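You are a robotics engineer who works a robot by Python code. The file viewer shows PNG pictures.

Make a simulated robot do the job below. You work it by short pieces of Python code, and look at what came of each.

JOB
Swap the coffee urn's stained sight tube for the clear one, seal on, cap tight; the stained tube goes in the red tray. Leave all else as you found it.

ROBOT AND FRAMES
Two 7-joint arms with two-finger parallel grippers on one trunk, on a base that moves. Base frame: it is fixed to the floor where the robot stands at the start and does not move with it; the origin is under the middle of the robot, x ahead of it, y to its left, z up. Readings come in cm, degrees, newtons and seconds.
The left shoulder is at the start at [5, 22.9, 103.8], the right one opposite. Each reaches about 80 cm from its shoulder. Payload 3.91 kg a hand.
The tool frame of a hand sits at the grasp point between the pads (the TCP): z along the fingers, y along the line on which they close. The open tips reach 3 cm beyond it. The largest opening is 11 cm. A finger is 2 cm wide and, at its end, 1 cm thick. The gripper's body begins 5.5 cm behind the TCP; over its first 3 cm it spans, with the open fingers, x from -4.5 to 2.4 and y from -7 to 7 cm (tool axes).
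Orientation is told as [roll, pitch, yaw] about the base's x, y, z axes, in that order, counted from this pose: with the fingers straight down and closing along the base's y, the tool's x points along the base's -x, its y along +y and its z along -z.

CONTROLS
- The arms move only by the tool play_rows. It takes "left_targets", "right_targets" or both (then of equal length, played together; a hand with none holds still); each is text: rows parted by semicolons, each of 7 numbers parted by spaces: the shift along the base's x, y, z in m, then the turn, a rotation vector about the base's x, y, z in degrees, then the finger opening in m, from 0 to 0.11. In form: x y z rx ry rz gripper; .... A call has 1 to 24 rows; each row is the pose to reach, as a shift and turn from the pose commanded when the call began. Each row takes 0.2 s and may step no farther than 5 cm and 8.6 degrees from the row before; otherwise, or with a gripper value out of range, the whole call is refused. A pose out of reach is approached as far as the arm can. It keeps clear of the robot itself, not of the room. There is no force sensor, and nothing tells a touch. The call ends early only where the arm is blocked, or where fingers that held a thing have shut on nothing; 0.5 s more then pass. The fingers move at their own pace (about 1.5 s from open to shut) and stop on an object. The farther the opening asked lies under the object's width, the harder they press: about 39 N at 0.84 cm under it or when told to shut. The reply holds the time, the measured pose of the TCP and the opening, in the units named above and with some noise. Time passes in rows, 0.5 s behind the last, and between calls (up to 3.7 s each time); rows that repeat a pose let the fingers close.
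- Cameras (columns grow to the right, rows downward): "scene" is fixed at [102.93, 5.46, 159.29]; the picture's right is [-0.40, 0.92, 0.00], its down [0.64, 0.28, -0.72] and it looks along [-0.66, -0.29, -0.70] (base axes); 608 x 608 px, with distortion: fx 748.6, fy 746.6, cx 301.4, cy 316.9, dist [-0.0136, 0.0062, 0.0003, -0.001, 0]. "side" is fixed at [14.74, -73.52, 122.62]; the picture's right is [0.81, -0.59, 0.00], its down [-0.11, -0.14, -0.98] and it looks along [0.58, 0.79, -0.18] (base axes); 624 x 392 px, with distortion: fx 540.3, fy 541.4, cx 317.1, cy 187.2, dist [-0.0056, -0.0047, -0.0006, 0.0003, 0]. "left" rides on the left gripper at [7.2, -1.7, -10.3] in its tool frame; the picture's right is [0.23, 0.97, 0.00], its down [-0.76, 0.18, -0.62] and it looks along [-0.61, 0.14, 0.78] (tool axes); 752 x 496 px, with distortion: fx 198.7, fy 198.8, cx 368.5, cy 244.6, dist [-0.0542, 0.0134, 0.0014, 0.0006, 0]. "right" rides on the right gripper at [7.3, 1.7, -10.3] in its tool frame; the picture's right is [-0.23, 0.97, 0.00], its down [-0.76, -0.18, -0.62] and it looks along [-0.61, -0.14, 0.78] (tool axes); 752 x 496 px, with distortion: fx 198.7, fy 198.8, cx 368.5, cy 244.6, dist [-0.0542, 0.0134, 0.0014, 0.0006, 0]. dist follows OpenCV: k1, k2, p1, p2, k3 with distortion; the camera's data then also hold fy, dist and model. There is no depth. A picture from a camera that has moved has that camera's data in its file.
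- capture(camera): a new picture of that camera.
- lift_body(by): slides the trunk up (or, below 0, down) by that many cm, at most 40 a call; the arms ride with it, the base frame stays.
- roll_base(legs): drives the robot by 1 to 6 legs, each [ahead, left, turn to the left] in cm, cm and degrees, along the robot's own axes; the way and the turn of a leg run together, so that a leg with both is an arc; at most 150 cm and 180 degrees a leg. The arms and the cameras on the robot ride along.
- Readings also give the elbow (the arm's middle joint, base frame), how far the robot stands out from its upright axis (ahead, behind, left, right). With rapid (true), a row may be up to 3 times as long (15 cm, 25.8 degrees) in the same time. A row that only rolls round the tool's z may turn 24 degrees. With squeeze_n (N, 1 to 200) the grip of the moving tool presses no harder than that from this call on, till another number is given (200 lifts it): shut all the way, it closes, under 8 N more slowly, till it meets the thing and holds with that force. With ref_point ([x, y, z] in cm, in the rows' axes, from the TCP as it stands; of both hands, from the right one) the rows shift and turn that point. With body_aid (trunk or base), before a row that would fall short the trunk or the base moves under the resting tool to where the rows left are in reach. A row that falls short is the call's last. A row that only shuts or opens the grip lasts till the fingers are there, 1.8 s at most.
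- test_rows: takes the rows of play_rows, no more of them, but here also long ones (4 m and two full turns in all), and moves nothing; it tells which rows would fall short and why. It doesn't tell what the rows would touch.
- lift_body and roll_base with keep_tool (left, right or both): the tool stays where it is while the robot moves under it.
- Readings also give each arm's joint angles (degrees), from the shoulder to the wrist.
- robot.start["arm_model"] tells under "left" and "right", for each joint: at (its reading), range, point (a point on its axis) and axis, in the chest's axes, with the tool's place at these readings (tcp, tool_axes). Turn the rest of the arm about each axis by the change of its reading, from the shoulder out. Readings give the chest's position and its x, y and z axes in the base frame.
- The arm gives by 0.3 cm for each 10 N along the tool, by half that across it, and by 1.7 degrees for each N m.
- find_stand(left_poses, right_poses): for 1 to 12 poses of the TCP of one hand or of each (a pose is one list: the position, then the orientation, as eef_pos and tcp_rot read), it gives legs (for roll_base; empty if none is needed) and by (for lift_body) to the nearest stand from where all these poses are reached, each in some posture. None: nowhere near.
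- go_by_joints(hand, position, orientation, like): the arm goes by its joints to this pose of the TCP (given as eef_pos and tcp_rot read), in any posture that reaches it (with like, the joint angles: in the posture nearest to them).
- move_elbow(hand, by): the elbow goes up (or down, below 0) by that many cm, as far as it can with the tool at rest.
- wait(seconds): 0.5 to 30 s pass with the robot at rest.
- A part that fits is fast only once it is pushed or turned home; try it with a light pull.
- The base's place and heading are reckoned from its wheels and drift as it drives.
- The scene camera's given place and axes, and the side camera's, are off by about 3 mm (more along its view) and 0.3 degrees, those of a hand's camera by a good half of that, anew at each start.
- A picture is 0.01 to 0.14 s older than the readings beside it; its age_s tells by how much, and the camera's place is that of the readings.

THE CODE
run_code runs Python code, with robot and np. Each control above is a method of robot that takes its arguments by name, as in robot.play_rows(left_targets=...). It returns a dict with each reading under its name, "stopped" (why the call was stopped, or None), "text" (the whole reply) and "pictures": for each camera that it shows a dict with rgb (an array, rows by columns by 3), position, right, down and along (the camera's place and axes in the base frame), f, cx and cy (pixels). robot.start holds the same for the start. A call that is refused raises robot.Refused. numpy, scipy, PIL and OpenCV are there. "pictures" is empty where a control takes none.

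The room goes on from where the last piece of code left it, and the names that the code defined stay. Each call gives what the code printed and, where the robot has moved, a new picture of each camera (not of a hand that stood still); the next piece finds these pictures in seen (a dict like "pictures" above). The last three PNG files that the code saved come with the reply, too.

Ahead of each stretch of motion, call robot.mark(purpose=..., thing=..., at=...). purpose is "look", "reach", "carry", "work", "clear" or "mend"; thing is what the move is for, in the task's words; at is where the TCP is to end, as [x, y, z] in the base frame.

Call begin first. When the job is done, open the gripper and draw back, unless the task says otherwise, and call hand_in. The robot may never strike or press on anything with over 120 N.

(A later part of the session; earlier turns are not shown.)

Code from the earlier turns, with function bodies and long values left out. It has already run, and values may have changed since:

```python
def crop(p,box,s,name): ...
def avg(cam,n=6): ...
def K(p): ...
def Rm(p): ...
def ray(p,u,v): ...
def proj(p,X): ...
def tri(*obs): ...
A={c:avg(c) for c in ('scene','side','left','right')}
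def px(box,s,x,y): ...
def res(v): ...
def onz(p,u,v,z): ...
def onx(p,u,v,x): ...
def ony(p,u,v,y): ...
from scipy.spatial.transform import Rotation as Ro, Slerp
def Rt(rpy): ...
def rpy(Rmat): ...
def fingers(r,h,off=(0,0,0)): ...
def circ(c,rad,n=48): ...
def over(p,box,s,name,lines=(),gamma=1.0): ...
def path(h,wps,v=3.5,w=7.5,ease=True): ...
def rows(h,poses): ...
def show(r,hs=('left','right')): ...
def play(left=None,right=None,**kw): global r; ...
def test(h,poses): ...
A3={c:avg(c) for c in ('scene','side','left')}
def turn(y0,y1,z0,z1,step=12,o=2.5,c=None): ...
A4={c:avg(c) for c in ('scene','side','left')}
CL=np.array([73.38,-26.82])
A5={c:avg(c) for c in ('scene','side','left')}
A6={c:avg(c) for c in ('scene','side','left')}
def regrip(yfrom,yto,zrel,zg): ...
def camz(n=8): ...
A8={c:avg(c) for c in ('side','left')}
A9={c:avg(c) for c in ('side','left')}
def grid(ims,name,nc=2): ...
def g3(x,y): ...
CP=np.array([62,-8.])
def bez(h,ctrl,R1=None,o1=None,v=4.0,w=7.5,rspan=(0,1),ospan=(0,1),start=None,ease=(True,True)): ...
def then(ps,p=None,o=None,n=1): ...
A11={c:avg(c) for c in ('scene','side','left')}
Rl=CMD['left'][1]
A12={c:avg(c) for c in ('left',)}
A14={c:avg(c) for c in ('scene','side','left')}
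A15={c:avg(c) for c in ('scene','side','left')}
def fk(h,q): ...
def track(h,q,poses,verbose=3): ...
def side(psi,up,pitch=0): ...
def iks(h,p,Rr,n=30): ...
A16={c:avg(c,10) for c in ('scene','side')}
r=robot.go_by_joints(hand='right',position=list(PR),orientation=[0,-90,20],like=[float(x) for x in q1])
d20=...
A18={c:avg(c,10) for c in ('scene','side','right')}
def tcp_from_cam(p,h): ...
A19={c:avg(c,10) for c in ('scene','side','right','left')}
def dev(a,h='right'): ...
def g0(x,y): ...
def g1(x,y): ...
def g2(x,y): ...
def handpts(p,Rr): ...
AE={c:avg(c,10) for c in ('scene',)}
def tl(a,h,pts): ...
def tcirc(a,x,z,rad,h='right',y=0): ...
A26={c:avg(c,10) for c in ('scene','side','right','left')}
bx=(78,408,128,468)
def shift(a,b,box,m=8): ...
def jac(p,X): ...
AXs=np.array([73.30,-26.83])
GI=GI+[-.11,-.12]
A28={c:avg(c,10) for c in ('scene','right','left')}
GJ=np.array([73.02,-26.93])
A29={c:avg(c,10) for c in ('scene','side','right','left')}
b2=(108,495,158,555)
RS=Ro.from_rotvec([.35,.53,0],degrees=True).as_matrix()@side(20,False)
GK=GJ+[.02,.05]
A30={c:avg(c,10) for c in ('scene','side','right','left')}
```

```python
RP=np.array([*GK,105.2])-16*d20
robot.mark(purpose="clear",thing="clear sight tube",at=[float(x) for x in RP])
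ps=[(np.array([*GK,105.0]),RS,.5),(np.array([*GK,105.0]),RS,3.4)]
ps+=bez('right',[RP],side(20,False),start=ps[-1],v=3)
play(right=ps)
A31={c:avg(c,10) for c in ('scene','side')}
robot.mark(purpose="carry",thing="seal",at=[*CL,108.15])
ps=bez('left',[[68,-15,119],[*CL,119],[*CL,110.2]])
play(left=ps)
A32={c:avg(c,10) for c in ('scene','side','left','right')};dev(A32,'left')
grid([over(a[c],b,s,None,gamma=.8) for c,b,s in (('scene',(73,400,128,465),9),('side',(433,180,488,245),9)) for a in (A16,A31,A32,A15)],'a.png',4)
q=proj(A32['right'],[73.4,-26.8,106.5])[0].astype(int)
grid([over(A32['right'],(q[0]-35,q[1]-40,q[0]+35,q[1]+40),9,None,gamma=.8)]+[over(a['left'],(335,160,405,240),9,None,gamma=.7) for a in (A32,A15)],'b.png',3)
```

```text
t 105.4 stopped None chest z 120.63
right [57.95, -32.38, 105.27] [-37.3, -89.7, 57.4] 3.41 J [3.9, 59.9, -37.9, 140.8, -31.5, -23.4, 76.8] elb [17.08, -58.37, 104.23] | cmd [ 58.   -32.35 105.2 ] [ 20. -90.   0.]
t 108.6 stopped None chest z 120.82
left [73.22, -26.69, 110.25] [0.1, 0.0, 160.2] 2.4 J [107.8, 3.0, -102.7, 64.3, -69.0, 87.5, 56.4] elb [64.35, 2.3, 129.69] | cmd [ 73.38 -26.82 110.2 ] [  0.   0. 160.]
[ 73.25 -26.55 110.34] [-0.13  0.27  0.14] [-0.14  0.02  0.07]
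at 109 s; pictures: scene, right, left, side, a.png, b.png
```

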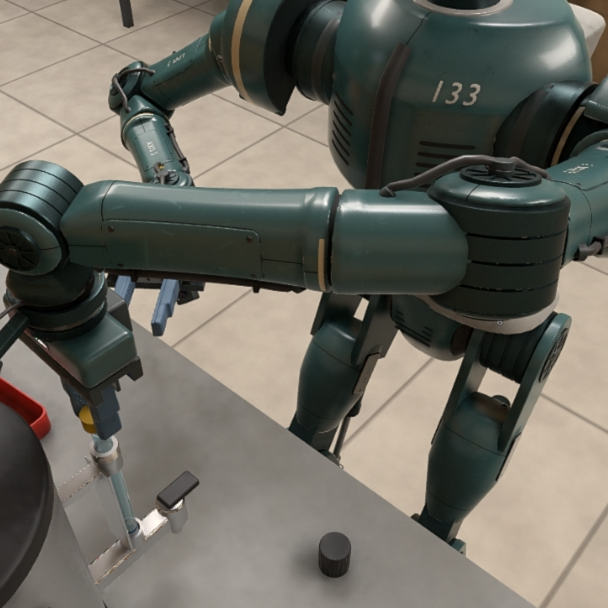

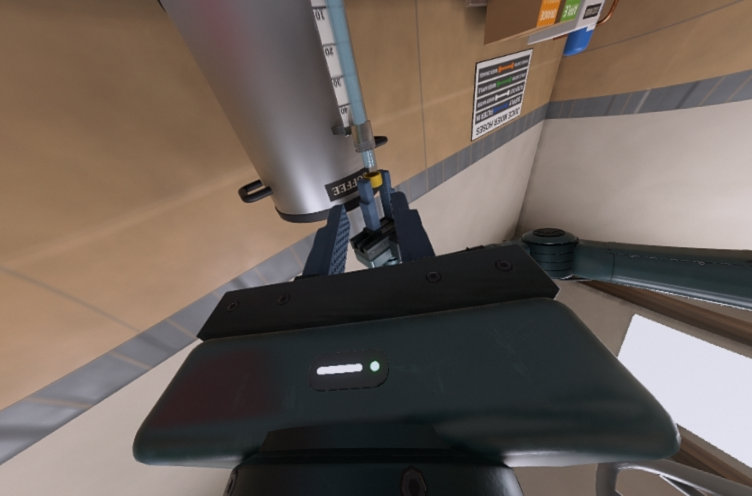

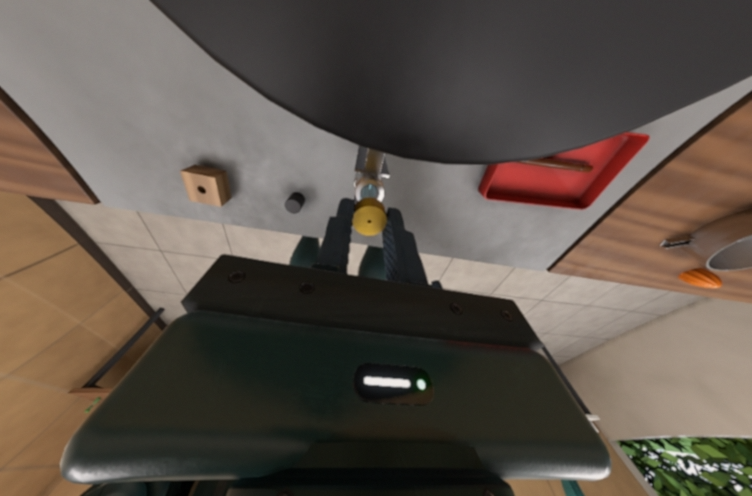

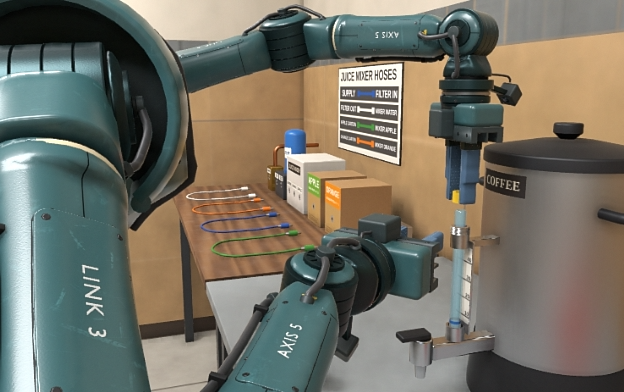

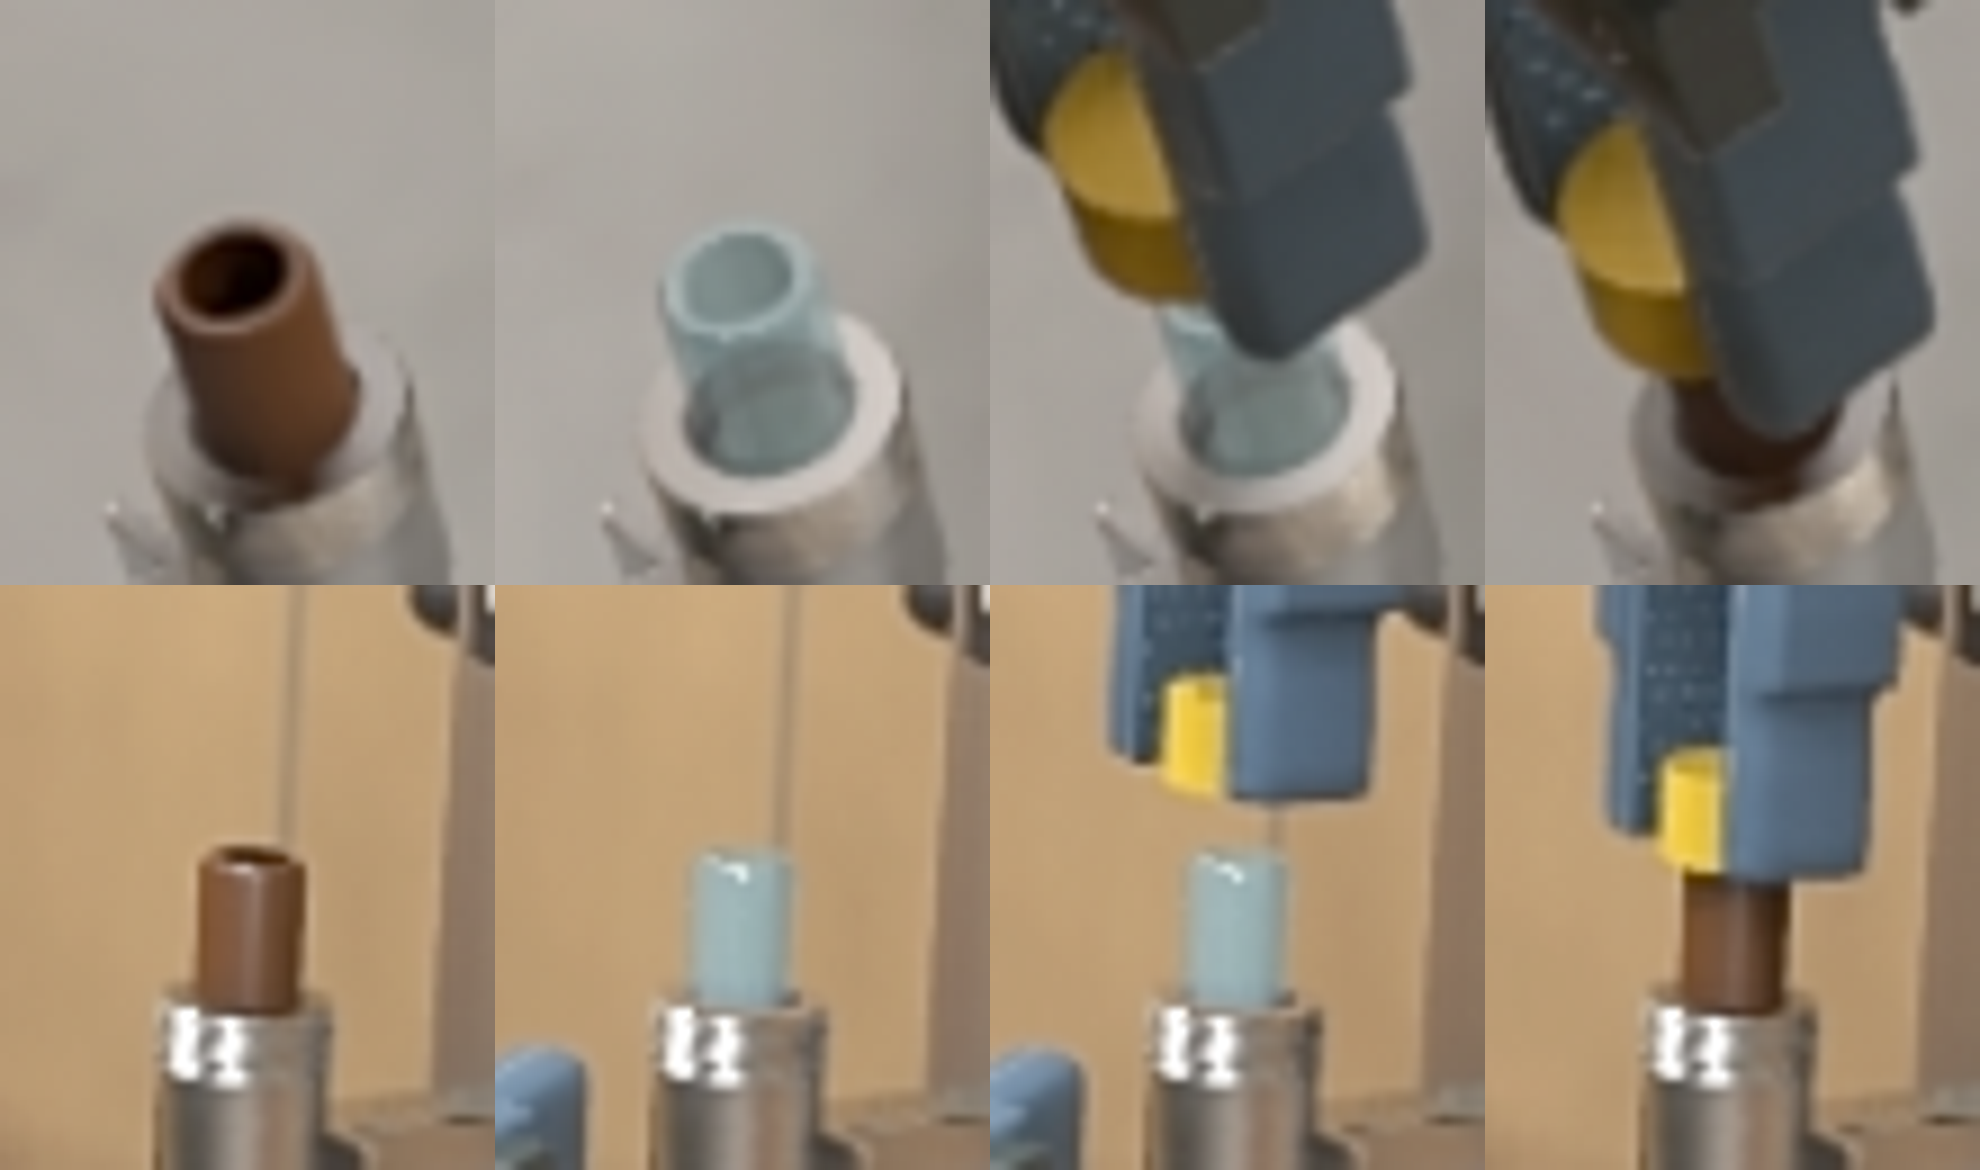

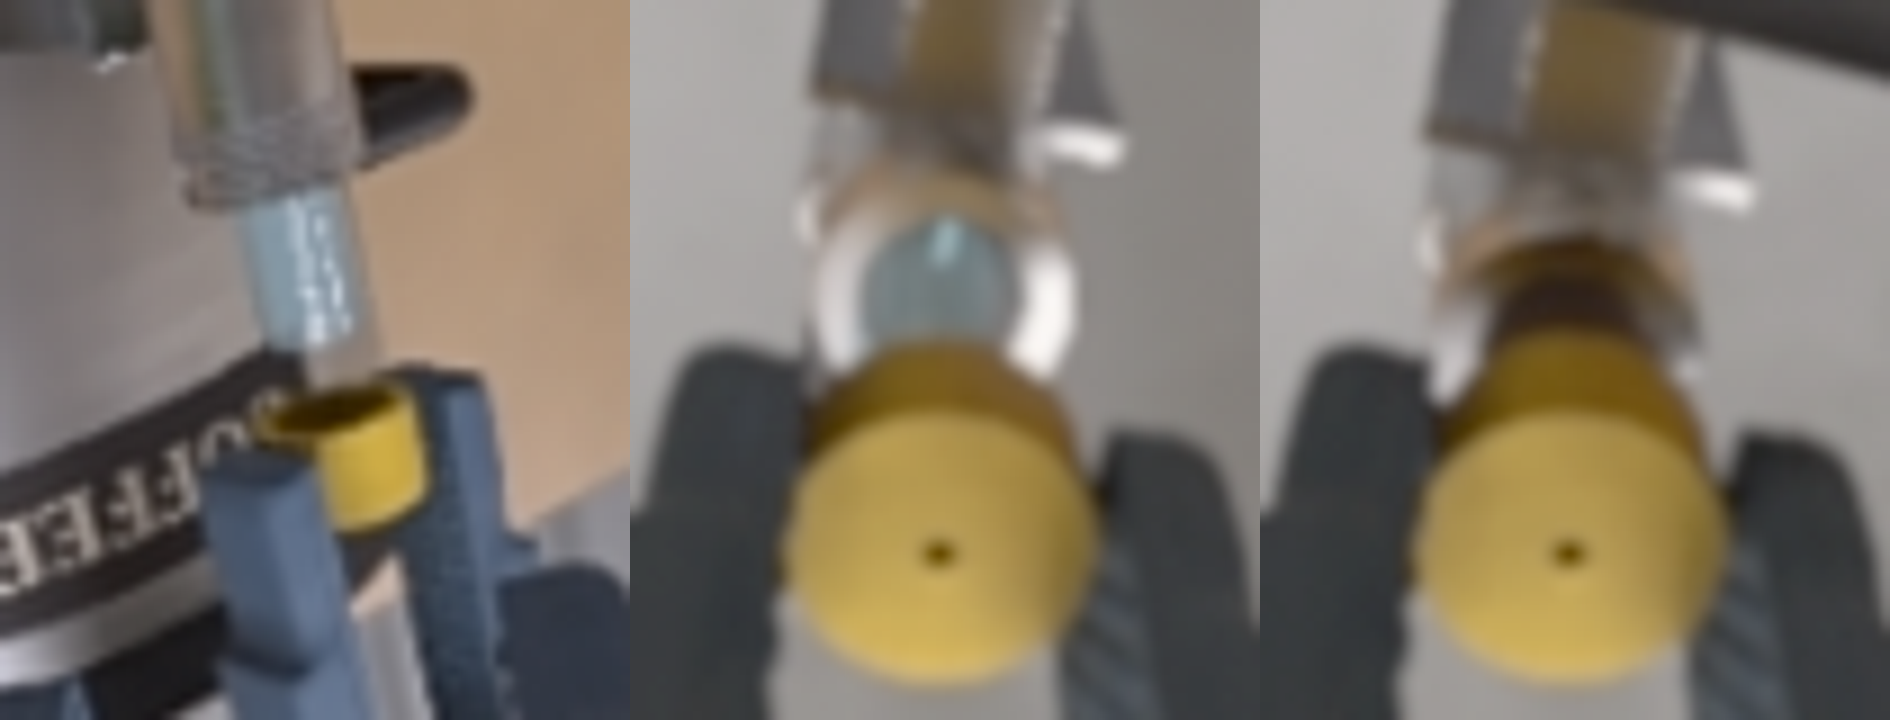

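```python
robot.mark(purpose="work",thing="seal",at=[*CL,107.9])
play(left=[(np.array([*CL,z]),Rl,1.3) for z in (109.8,109.3,108.8,108.4,108.1,107.8)])
A33={c:avg(c,10) for c in ('scene','side','left')};dev(A33,'left')
grid([over(a[c],b,s,None,gamma=.8) for c,b,s in (('scene',(73,400,128,465),8),('side',(433,180,488,245),8)) for a in (A14,A33)],'a.png',4)
print(shift(A14['side'],A33['side'],(446,200,462,220),4))
```

```text
t 110.0 stopped None chest z 120.83
left [73.44, -26.89, 108.18] [0.1, 0.1, 160.2] 2.4 J [105.8, 2.8, -103.7, 64.8, -70.3, 85.4, 56.9] elb [64.66, 1.91, 128.8] | cmd [ 73.38 -26.82 107.8 ] [  0.   0. 160.]
[ 73.3  -26.81 108.26] [-0.08  0.01  0.46] [-0.27 -0.1   0.22]
(array([ 0.8, -0.1]), 0.934)
at 110 s; pictures: scene, right, left, side, a.png
```

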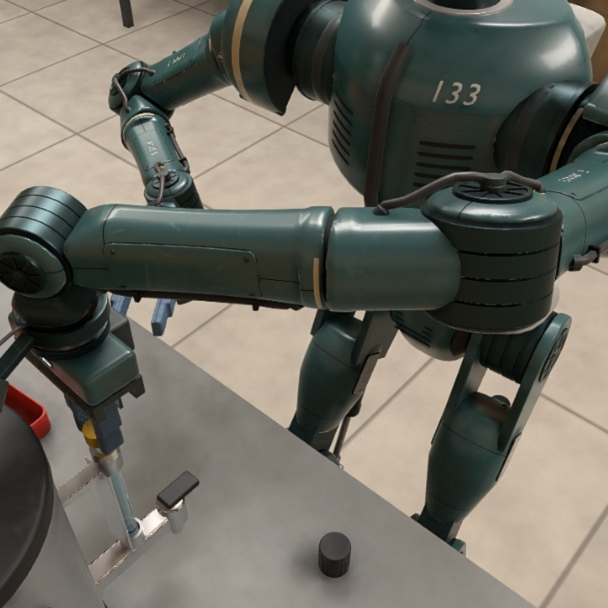

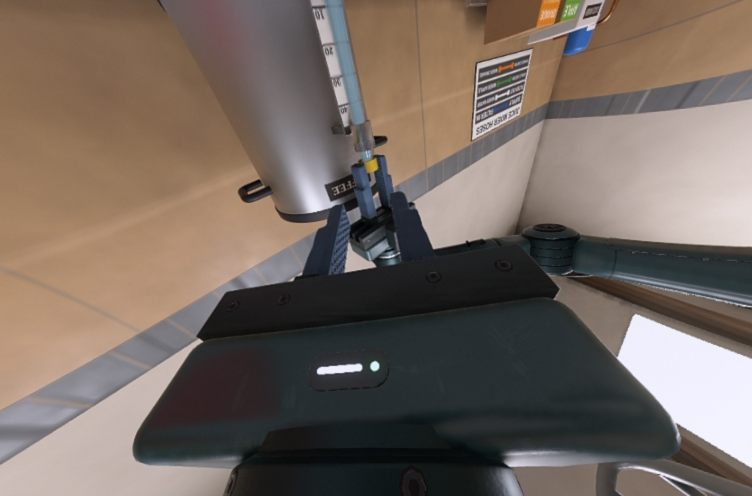

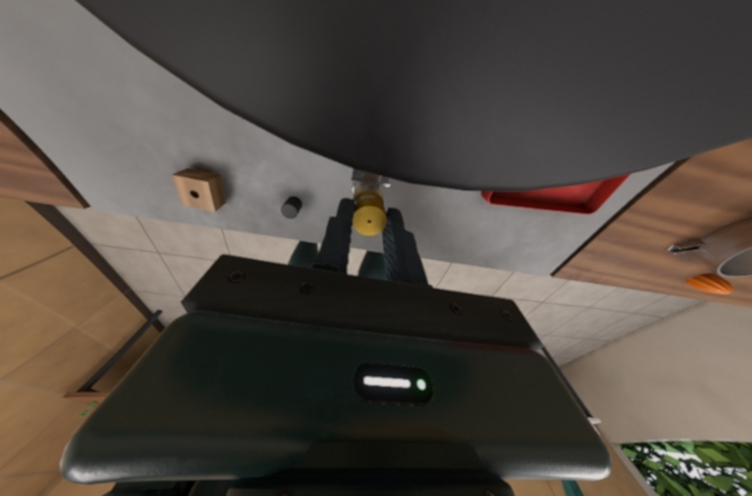

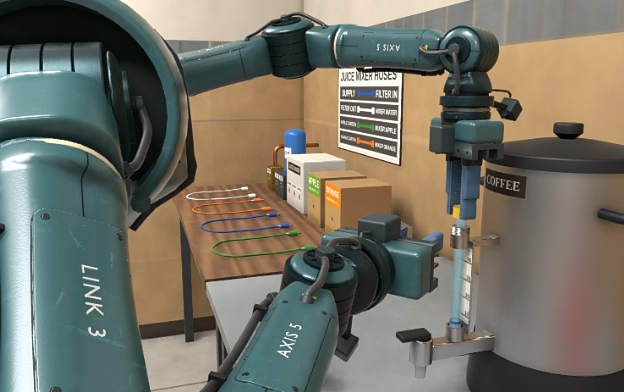

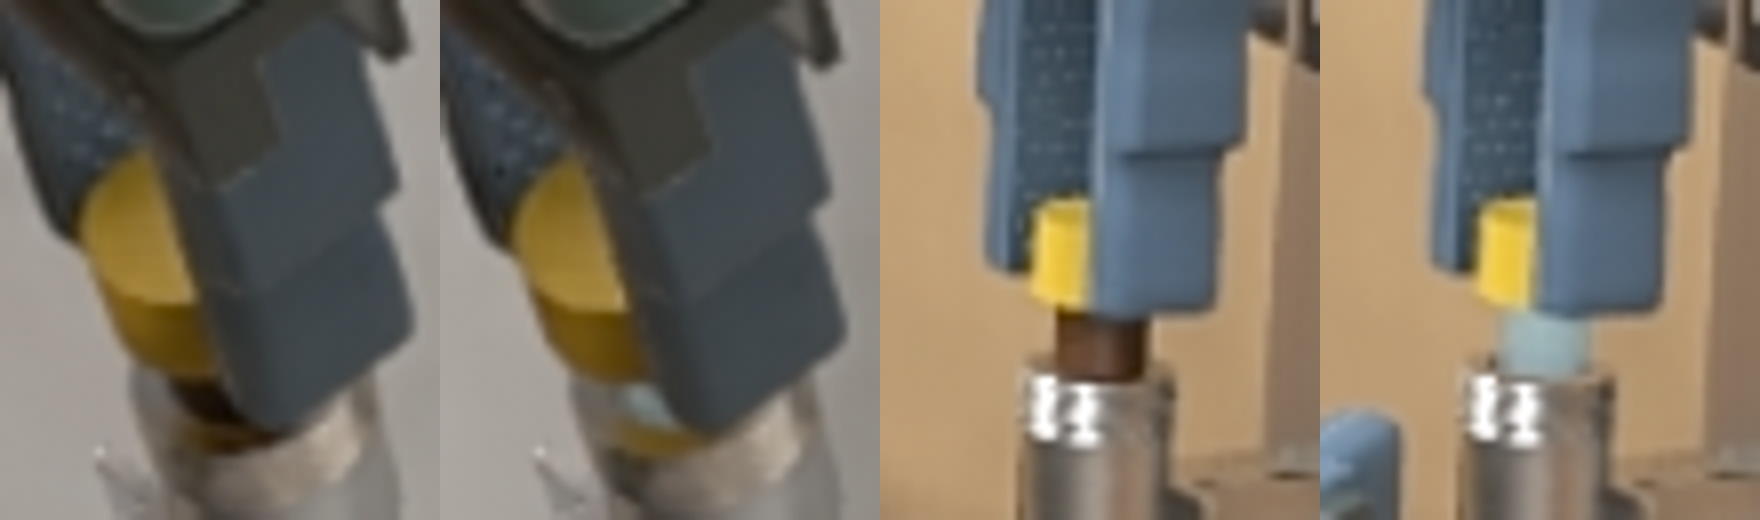

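```python
robot.mark(purpose="clear",thing="seal",at=[*CL,111])
pp=np.array([CL[0]-.07,CL[1]+.03,108.15])
play(left=[(pp,Rl,1.3),(pp,Rl,4.2)])
robot.mark(purpose="reach",thing="sight tube's cap",at=[*CP,81.6])
ps=bez('left',[[*CL,117],[66,-16,118],[*CP,108],[*CP,96],[*CP,84.5]],o1=5.6,ospan=(.3,.7),ease=(True,True))
ps=then(ps,[*CP,81.6],n=3)
print(np.round([p[0] for p in ps],1))
play(left=ps,squeeze_n=200)
A34={c:avg(c,8) for c in ('scene','side','left')};dev(A34,'left')
grid([over(a[c],b,s,None,gamma=.8) for a in (A11,A34) for c,b,s in (('scene',(73,400,128,465),8),('side',(433,180,488,245),8),('left',(320,160,420,260),5.2))],'a.png',3)
print(shift(A12['left'],A34['left'],(345,176,393,248),6),shift(A11['left'],A12['left'],(352,176,388,200),4))
```

```text
t 110.8 stopped None chest z 120.81
left [73.39, -26.67, 108.26] [0.2, 0.1, 160.2] 4.2 J [106.0, 3.1, -103.7, 65.3, -70.3, 85.4, 57.1] elb [64.71, 1.97, 128.87] | cmd [ 73.31 -26.79 108.15] [  0.   0. 160.]
[[ 73.2 -26.7 109.5]
 [ 72.6 -25.7 111.9]
 [ 70.9 -23.  113.9]
 [ 68.8 -19.8 113.8]
 [ 67.  -16.7 112.4]
 [ 65.4 -14.1 110. ]
 [ 64.2 -12.  107. ]
 [ 63.3 -10.4 103.6]
 [ 62.7  -9.3 100. ]
 [ 62.3  -8.6  96.2]
 [ 62.1  -8.2  92.4]
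 [ 62.   -8.   88.6]
 [ 62.   -8.   85.9]
 [ 62.   -8.   84.5]
 [ 62.   -8.   83.5]
 [ 62.   -8.   82.6]
 [ 62.   -8.   81.6]]
t 114.6 stopped None chest z 120.62
left [61.99, -7.77, 81.59] [-0.2, 0.1, 160.2] 5.66 J [85.3, 30.4, -124.8, 110.8, -109.5, 57.6, 85.0] elb [66.28, 16.57, 117.07] | cmd [62.  -8.  81.6] [  0.   0. 160.]
[61.94 -7.75 81.71] [-0.06  0.25  0.11] [ 0.08 -0.08  0.18]
(array([ 2.7, -2.5]), 0.989) (array([-0.5, -0.8]), 0.877)
at 115 s; pictures: scene, right, left, side, a.png
```

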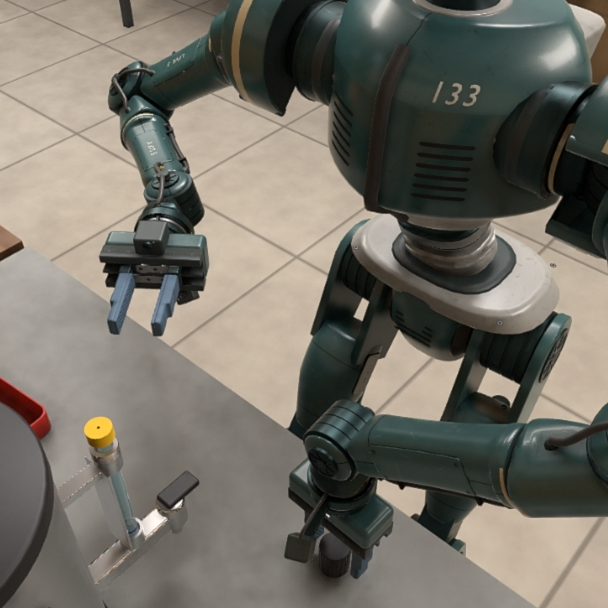

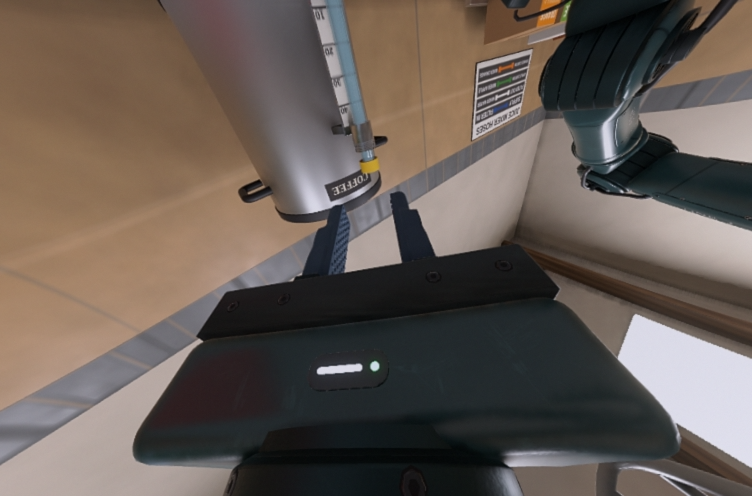

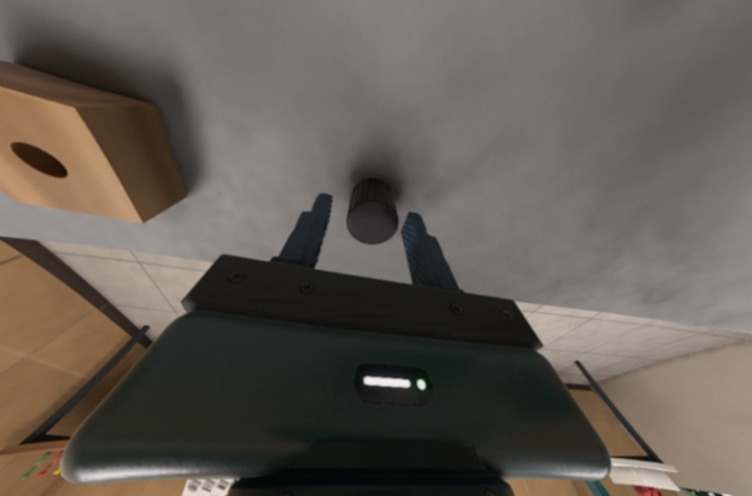

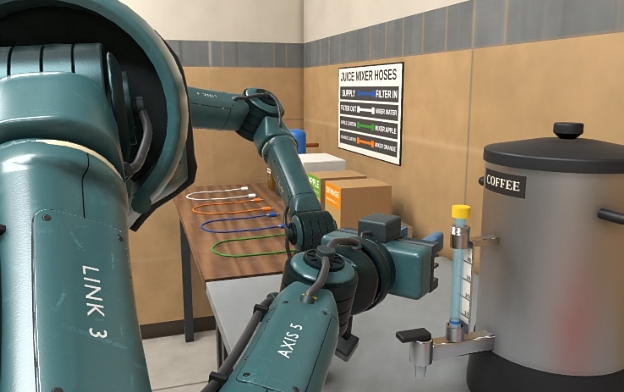

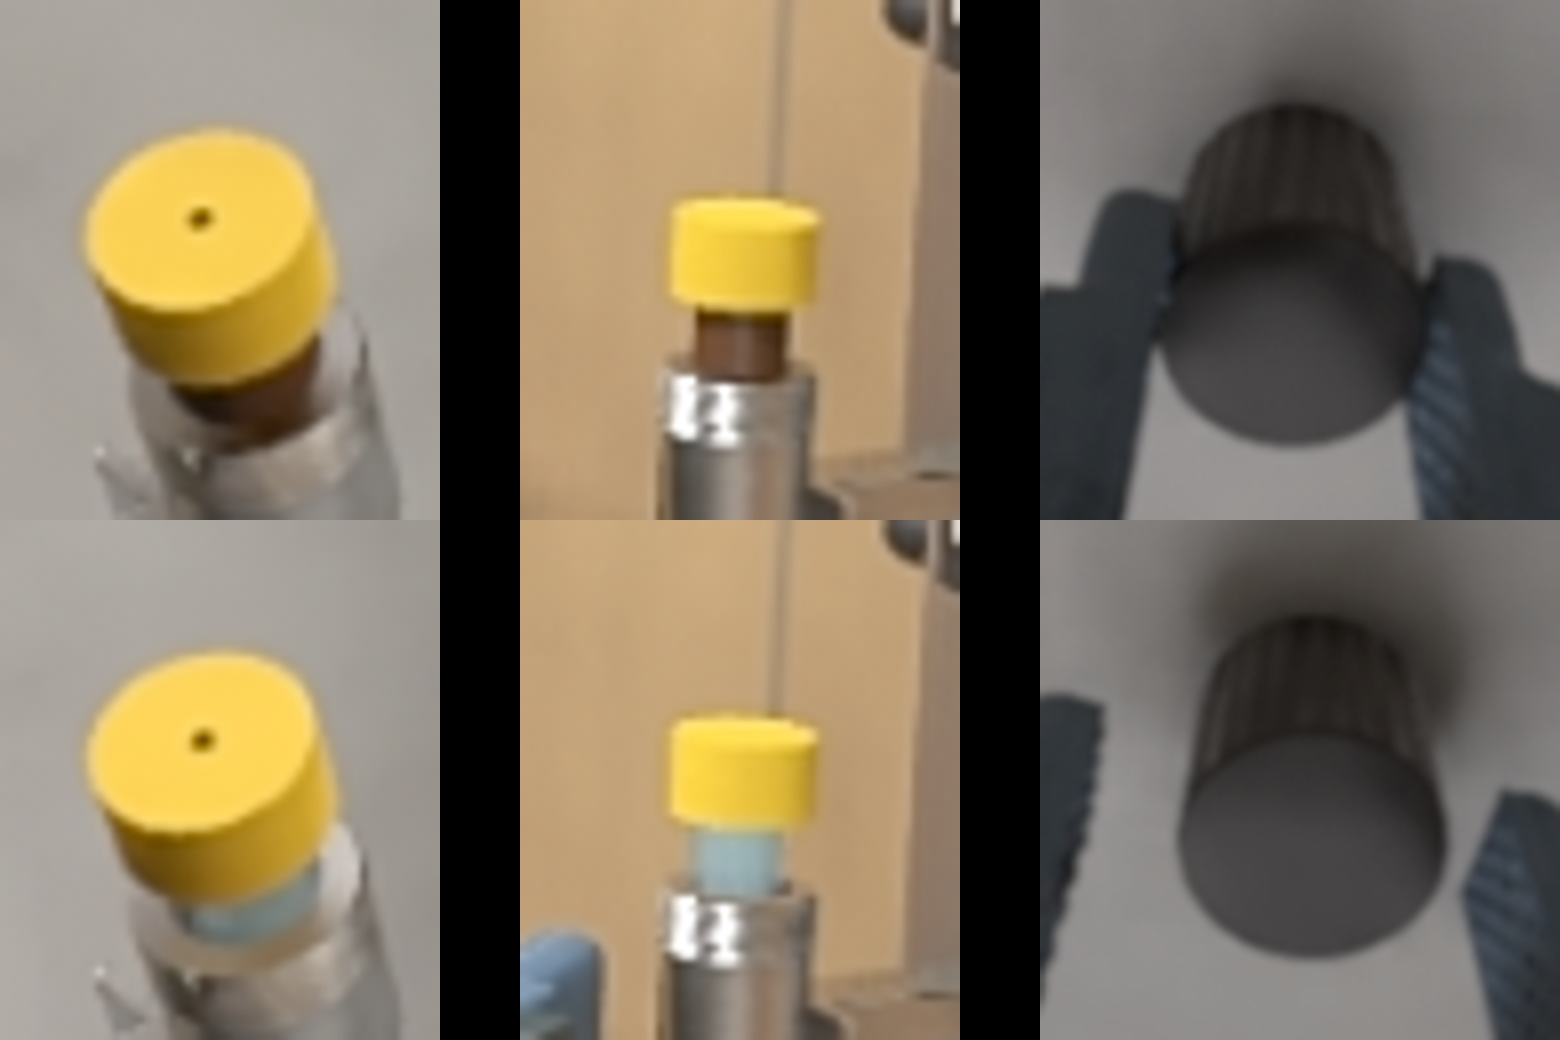

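```python
J=jac(A34['left'],[62,-7.9,80.2]);dxy=np.linalg.solve(J[:,:2],np.array([3.2,-1.6]));print(dxy)
pg=np.array([*(CP+dxy),81.6])
play(left=[(pg,Rl,5.0),(pg,Rl,2.5)])
A35={c:avg(c,8) for c in ('left',)};print(shift(A11['left'],A35['left'],(350,176,388,248),6))
if abs(r['left_opening']-3.58)<.15:
    robot.mark(purpose="carry",thing="sight tube's cap",at=[*CL,108.9])
    ps=bez('left',[pg+[0,0,18],pg+[0,0,40],[CL[0]-1,CL[1]+1,122],[*CL,113.3]],Rt([0,0,266]),rspan=(.15,.92))
    track('left',r['left_joint angles'],ps,3)
    print(np.round([p[0] for p in ps[-6:]],1))
    play(left=ps)
    A36={c:avg(c,8) for c in ('scene','side','left','right')};dev(A36,'left')
    ls=[circ([73.28,-26.77,107.85],1.8),circ([73.28,-26.77,112.15],1.8)]
    grid([over(A36['scene'],(55,360,135,470),6,None,ls,gamma=.8),over(A36['side'],(425,155,500,255),6.6,None,ls,gamma=.8),over(A36['left'],(320,140,420,260),5.5,None,gamma=.7)],'a.png',3)
```

```text
[ 0.10457031 -0.23561566]
t 115.3 stopped None chest z 120.62
left [62.07, -7.89, 81.6] [-0.2, 0.1, 160.2] 3.58 J [85.4, 30.1, -124.5, 110.5, -109.1, 57.8, 84.8] elb [66.5, 16.43, 117.54] | cmd [62.1  -8.24 81.6 ] [  0.   0. 160.]
(array([0.2, 0. ]), 0.995)
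0 [62. -8. 83.] [  85.   31. -122.  112. -108.   60.   84.] elb [ 66.  17. 117.] err 0.0
3 [62. -8. 92.] [  91.   37. -111.  119.  -99.   72.   88.] elb [ 66.  20. 121.] err 0.0
6 [ 63.  -9. 100.] [  98.   38. -102.  121.  -88.   81.  108.] elb [ 66.  20. 124.] err 0.0
9 [ 64. -11. 108.] [106.  35. -96. 115. -77.  87. 126.] elb [ 65.  19. 128.] err 0.0
12 [ 66. -15. 114.] [114.  27. -96. 102. -68.  91. 142.] elb [ 65.  15. 132.] err 0.0
15 [ 70. -21. 118.] [ 118.   14. -100.   80.  -63.   92.  154.] elb [ 64.   9. 135.] err 0.0
18 [ 73. -27. 115.] [ 114.    2. -105.   61.  -63.   90.  160.] elb [ 63.   2. 133.] err 0.0
19 [ 73. -27. 113.] [ 112.    1. -105.   61.  -63.   89.  160.] elb [ 63.   1. 132.] err 0.0
[[ 68.2 -18.6 117.3]
 [ 69.6 -20.8 117.9]
 [ 70.9 -23.1 117.7]
 [ 72.2 -25.1 116.6]
 [ 73.1 -26.5 114.6]
 [ 73.4 -26.8 113.3]]
t 119.7 stopped None chest z 120.68
left [73.3, -26.78, 113.19] [0.2, -0.1, -93.8] 3.58 J [114.2, 1.0, -108.4, 61.5, -60.5, 87.0, 159.3] elb [63.09, 1.57, 132.52] | cmd [ 73.38 -26.82 113.3 ] [  0.   0. -94.]
[ 73.35 -26.72 113.24] [-0.03  0.1  -0.06] [-0.03 -0.33  0.17]
at 120 s; pictures: scene, left, side, a.png
```

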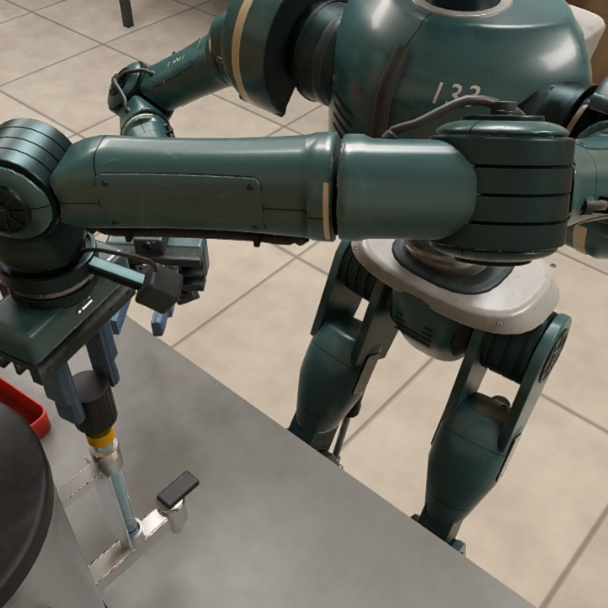

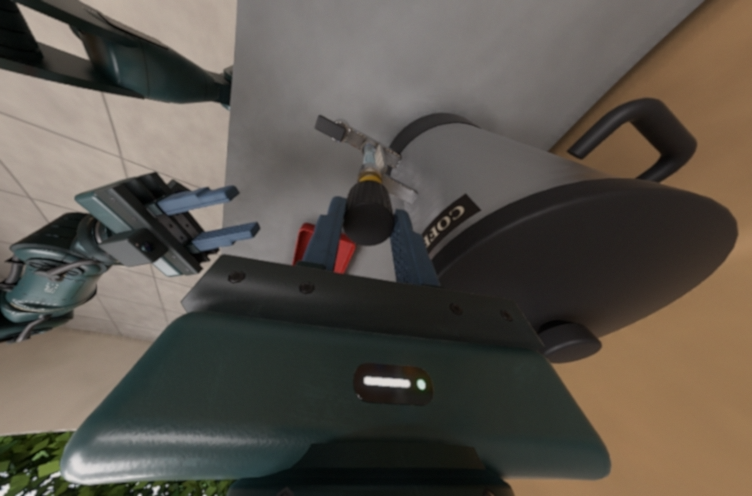

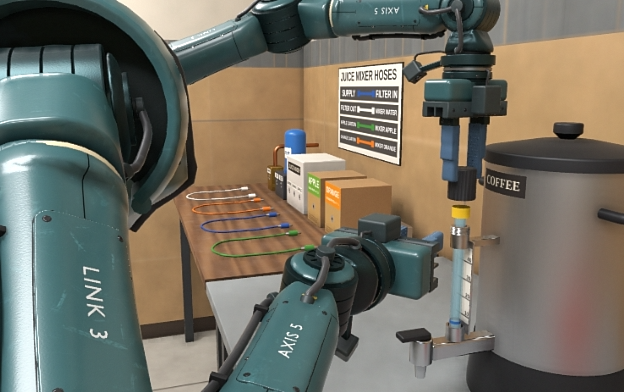

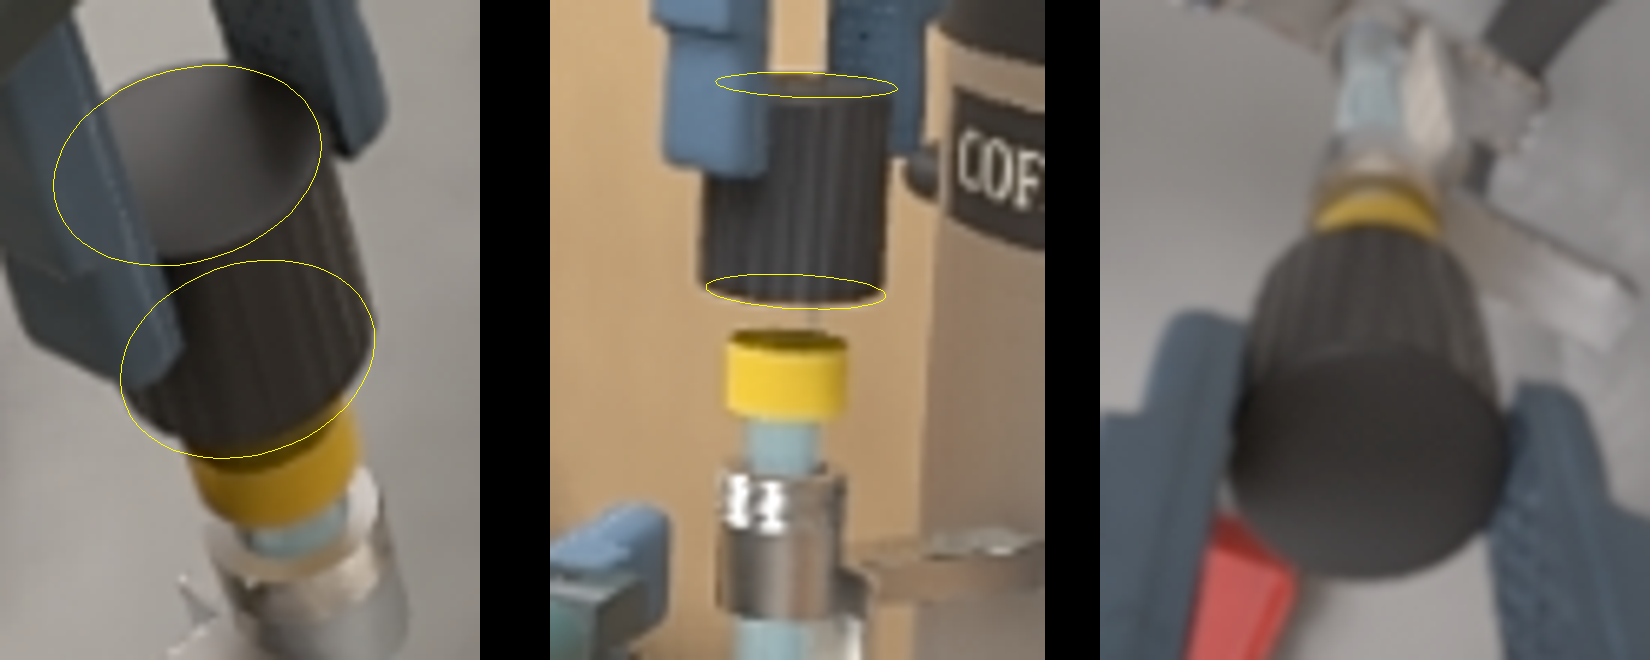

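```python
CL=np.array([73.42,-26.83])
play(left=[(np.array([*CL,z]),Rt([0,0,266]),2.5) for z in (112.9,112.3,111.6,110.9,110.2,109.7,109.3,109.0,108.75)])
A37={c:avg(c,8) for c in ('scene','side','left','right')};dev(A37,'left')
def capview(As,name='a.png'):
    grid([over(a['side'],(432,190,488,255),6,None,gamma=.8) for a in As]+[over(a['left'],(330,165,410,255),4.2,None,gamma=.6) for a in As],name,len(As))
capview([A3,A8,A9,A37])
def caph(a):
    g=a['side']['rgb'].astype(float).mean(2)[215:242,457:463].mean(1);lo=g[2:6].mean();th=lo+25
    i=np.argmax(g[6:]>th)+6;return round(215+i-1+(th-g[i-1])/(g[i]-g[i-1]),2)
print([caph(a) for a in (A,A3,A4,A5,A6,A8,A9,A37)])
```

```text
t 121.8 stopped None chest z 120.69
left [73.49, -26.8, 108.94] [0.1, 0.1, -93.8] 3.58 J [110.7, 1.6, -110.4, 64.4, -62.8, 82.4, 160.7] elb [63.7, 1.53, 131.09] | cmd [ 73.42 -26.83 108.75] [  0.   0. -94.]
[ 73.5  -26.87 109.05] [ 0.08 -0.04  0.3 ] [ 0.05 -0.25  0.14]
[np.float64(235.57), np.float64(235.19), np.float64(234.64), np.float64(234.3), np.float64(233.74), np.float64(232.47), np.float64(227.88), np.float64(231.36)]
at 122 s; pictures: scene, right, left, side, a.png
```

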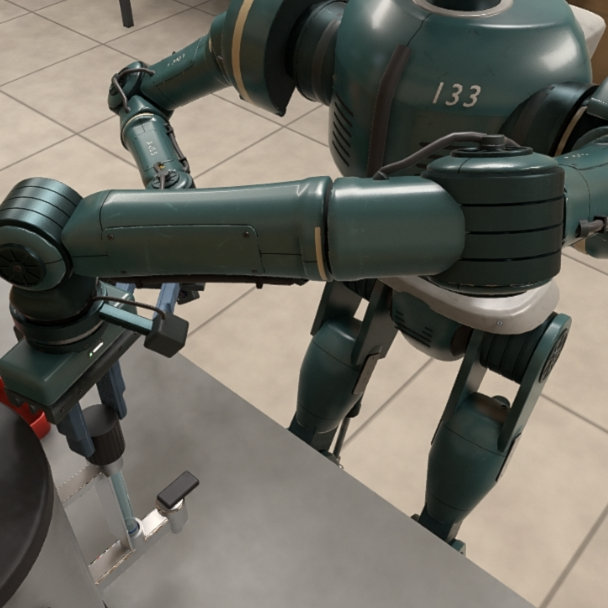

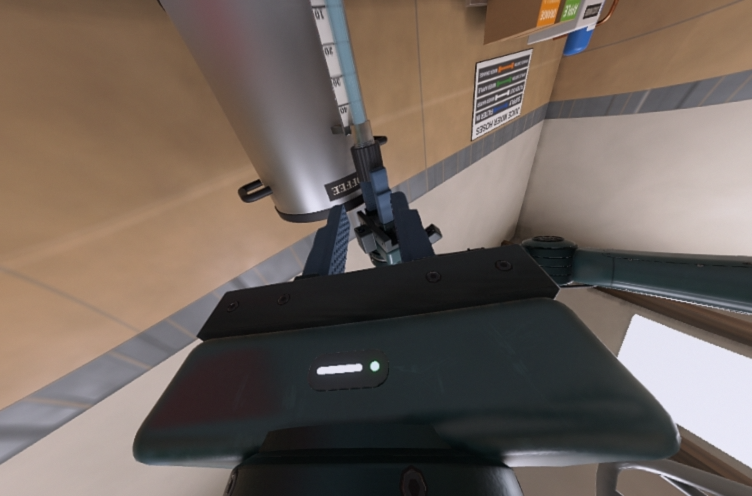

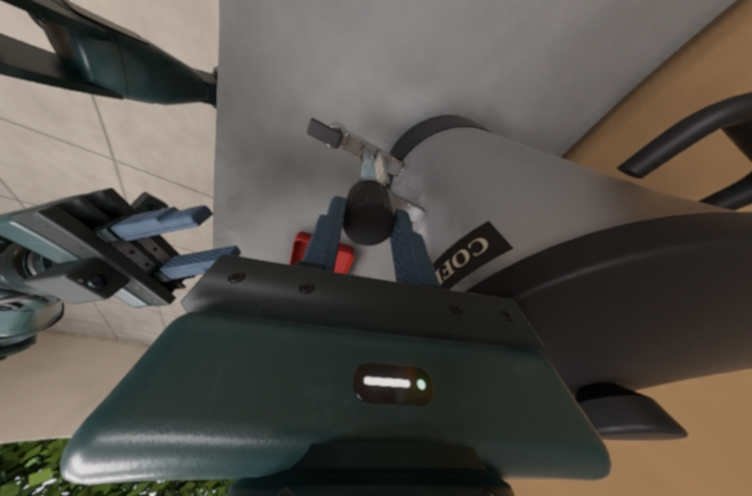

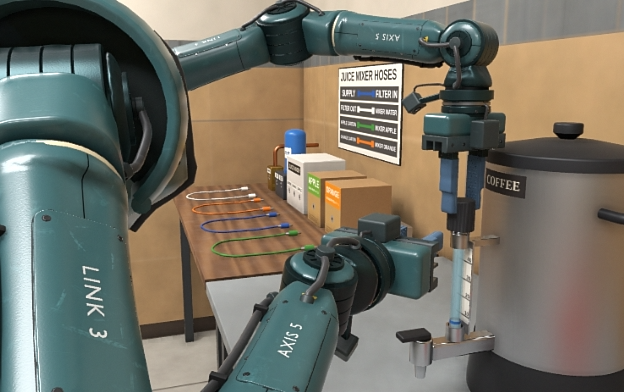

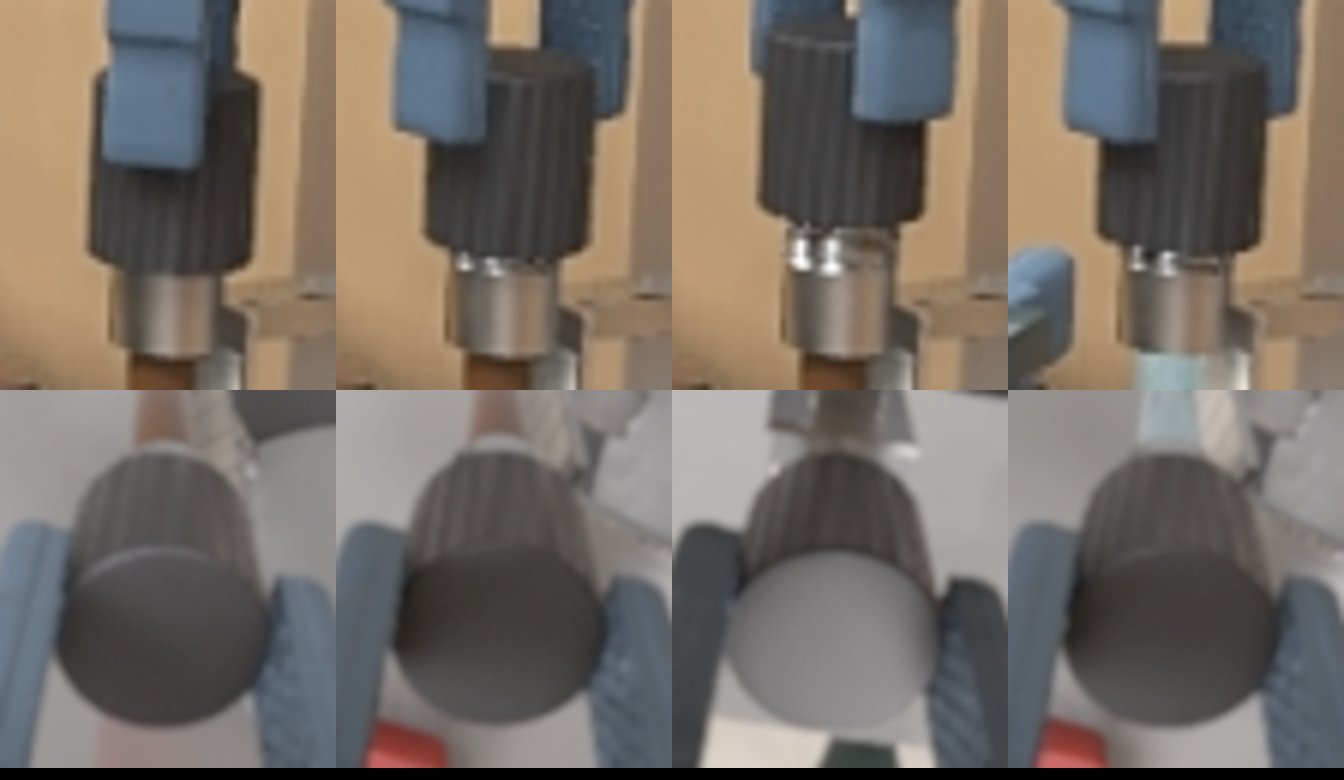

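```python
robot.mark(purpose="work",thing="sight tube's cap",at=[*CL,108.6])
play(left=turn(266,-58,108.75,108.62,step=15))
A38={c:avg(c,8) for c in ('side','left')};dev(A38,'left')
capview([A3,A37,A38]);print(caph(A38))
```

```text
t 126.8 stopped None chest z 120.8
left [73.4, -26.76, 108.77] [0.1, 0.2, -58.1] 3.58 J [98.2, 3.5, -89.5, 64.1, -83.0, 94.7, -159.9] elb [65.32, 2.04, 125.4] | cmd [ 73.42 -26.83 108.62] [  0.   0. -58.]
[ 73.49 -26.7  109.03] [0.07 0.13 0.41] [ 0.24 -0.08 -0.11]
232.3
at 127 s; pictures: scene, right, left, side, a.png
```

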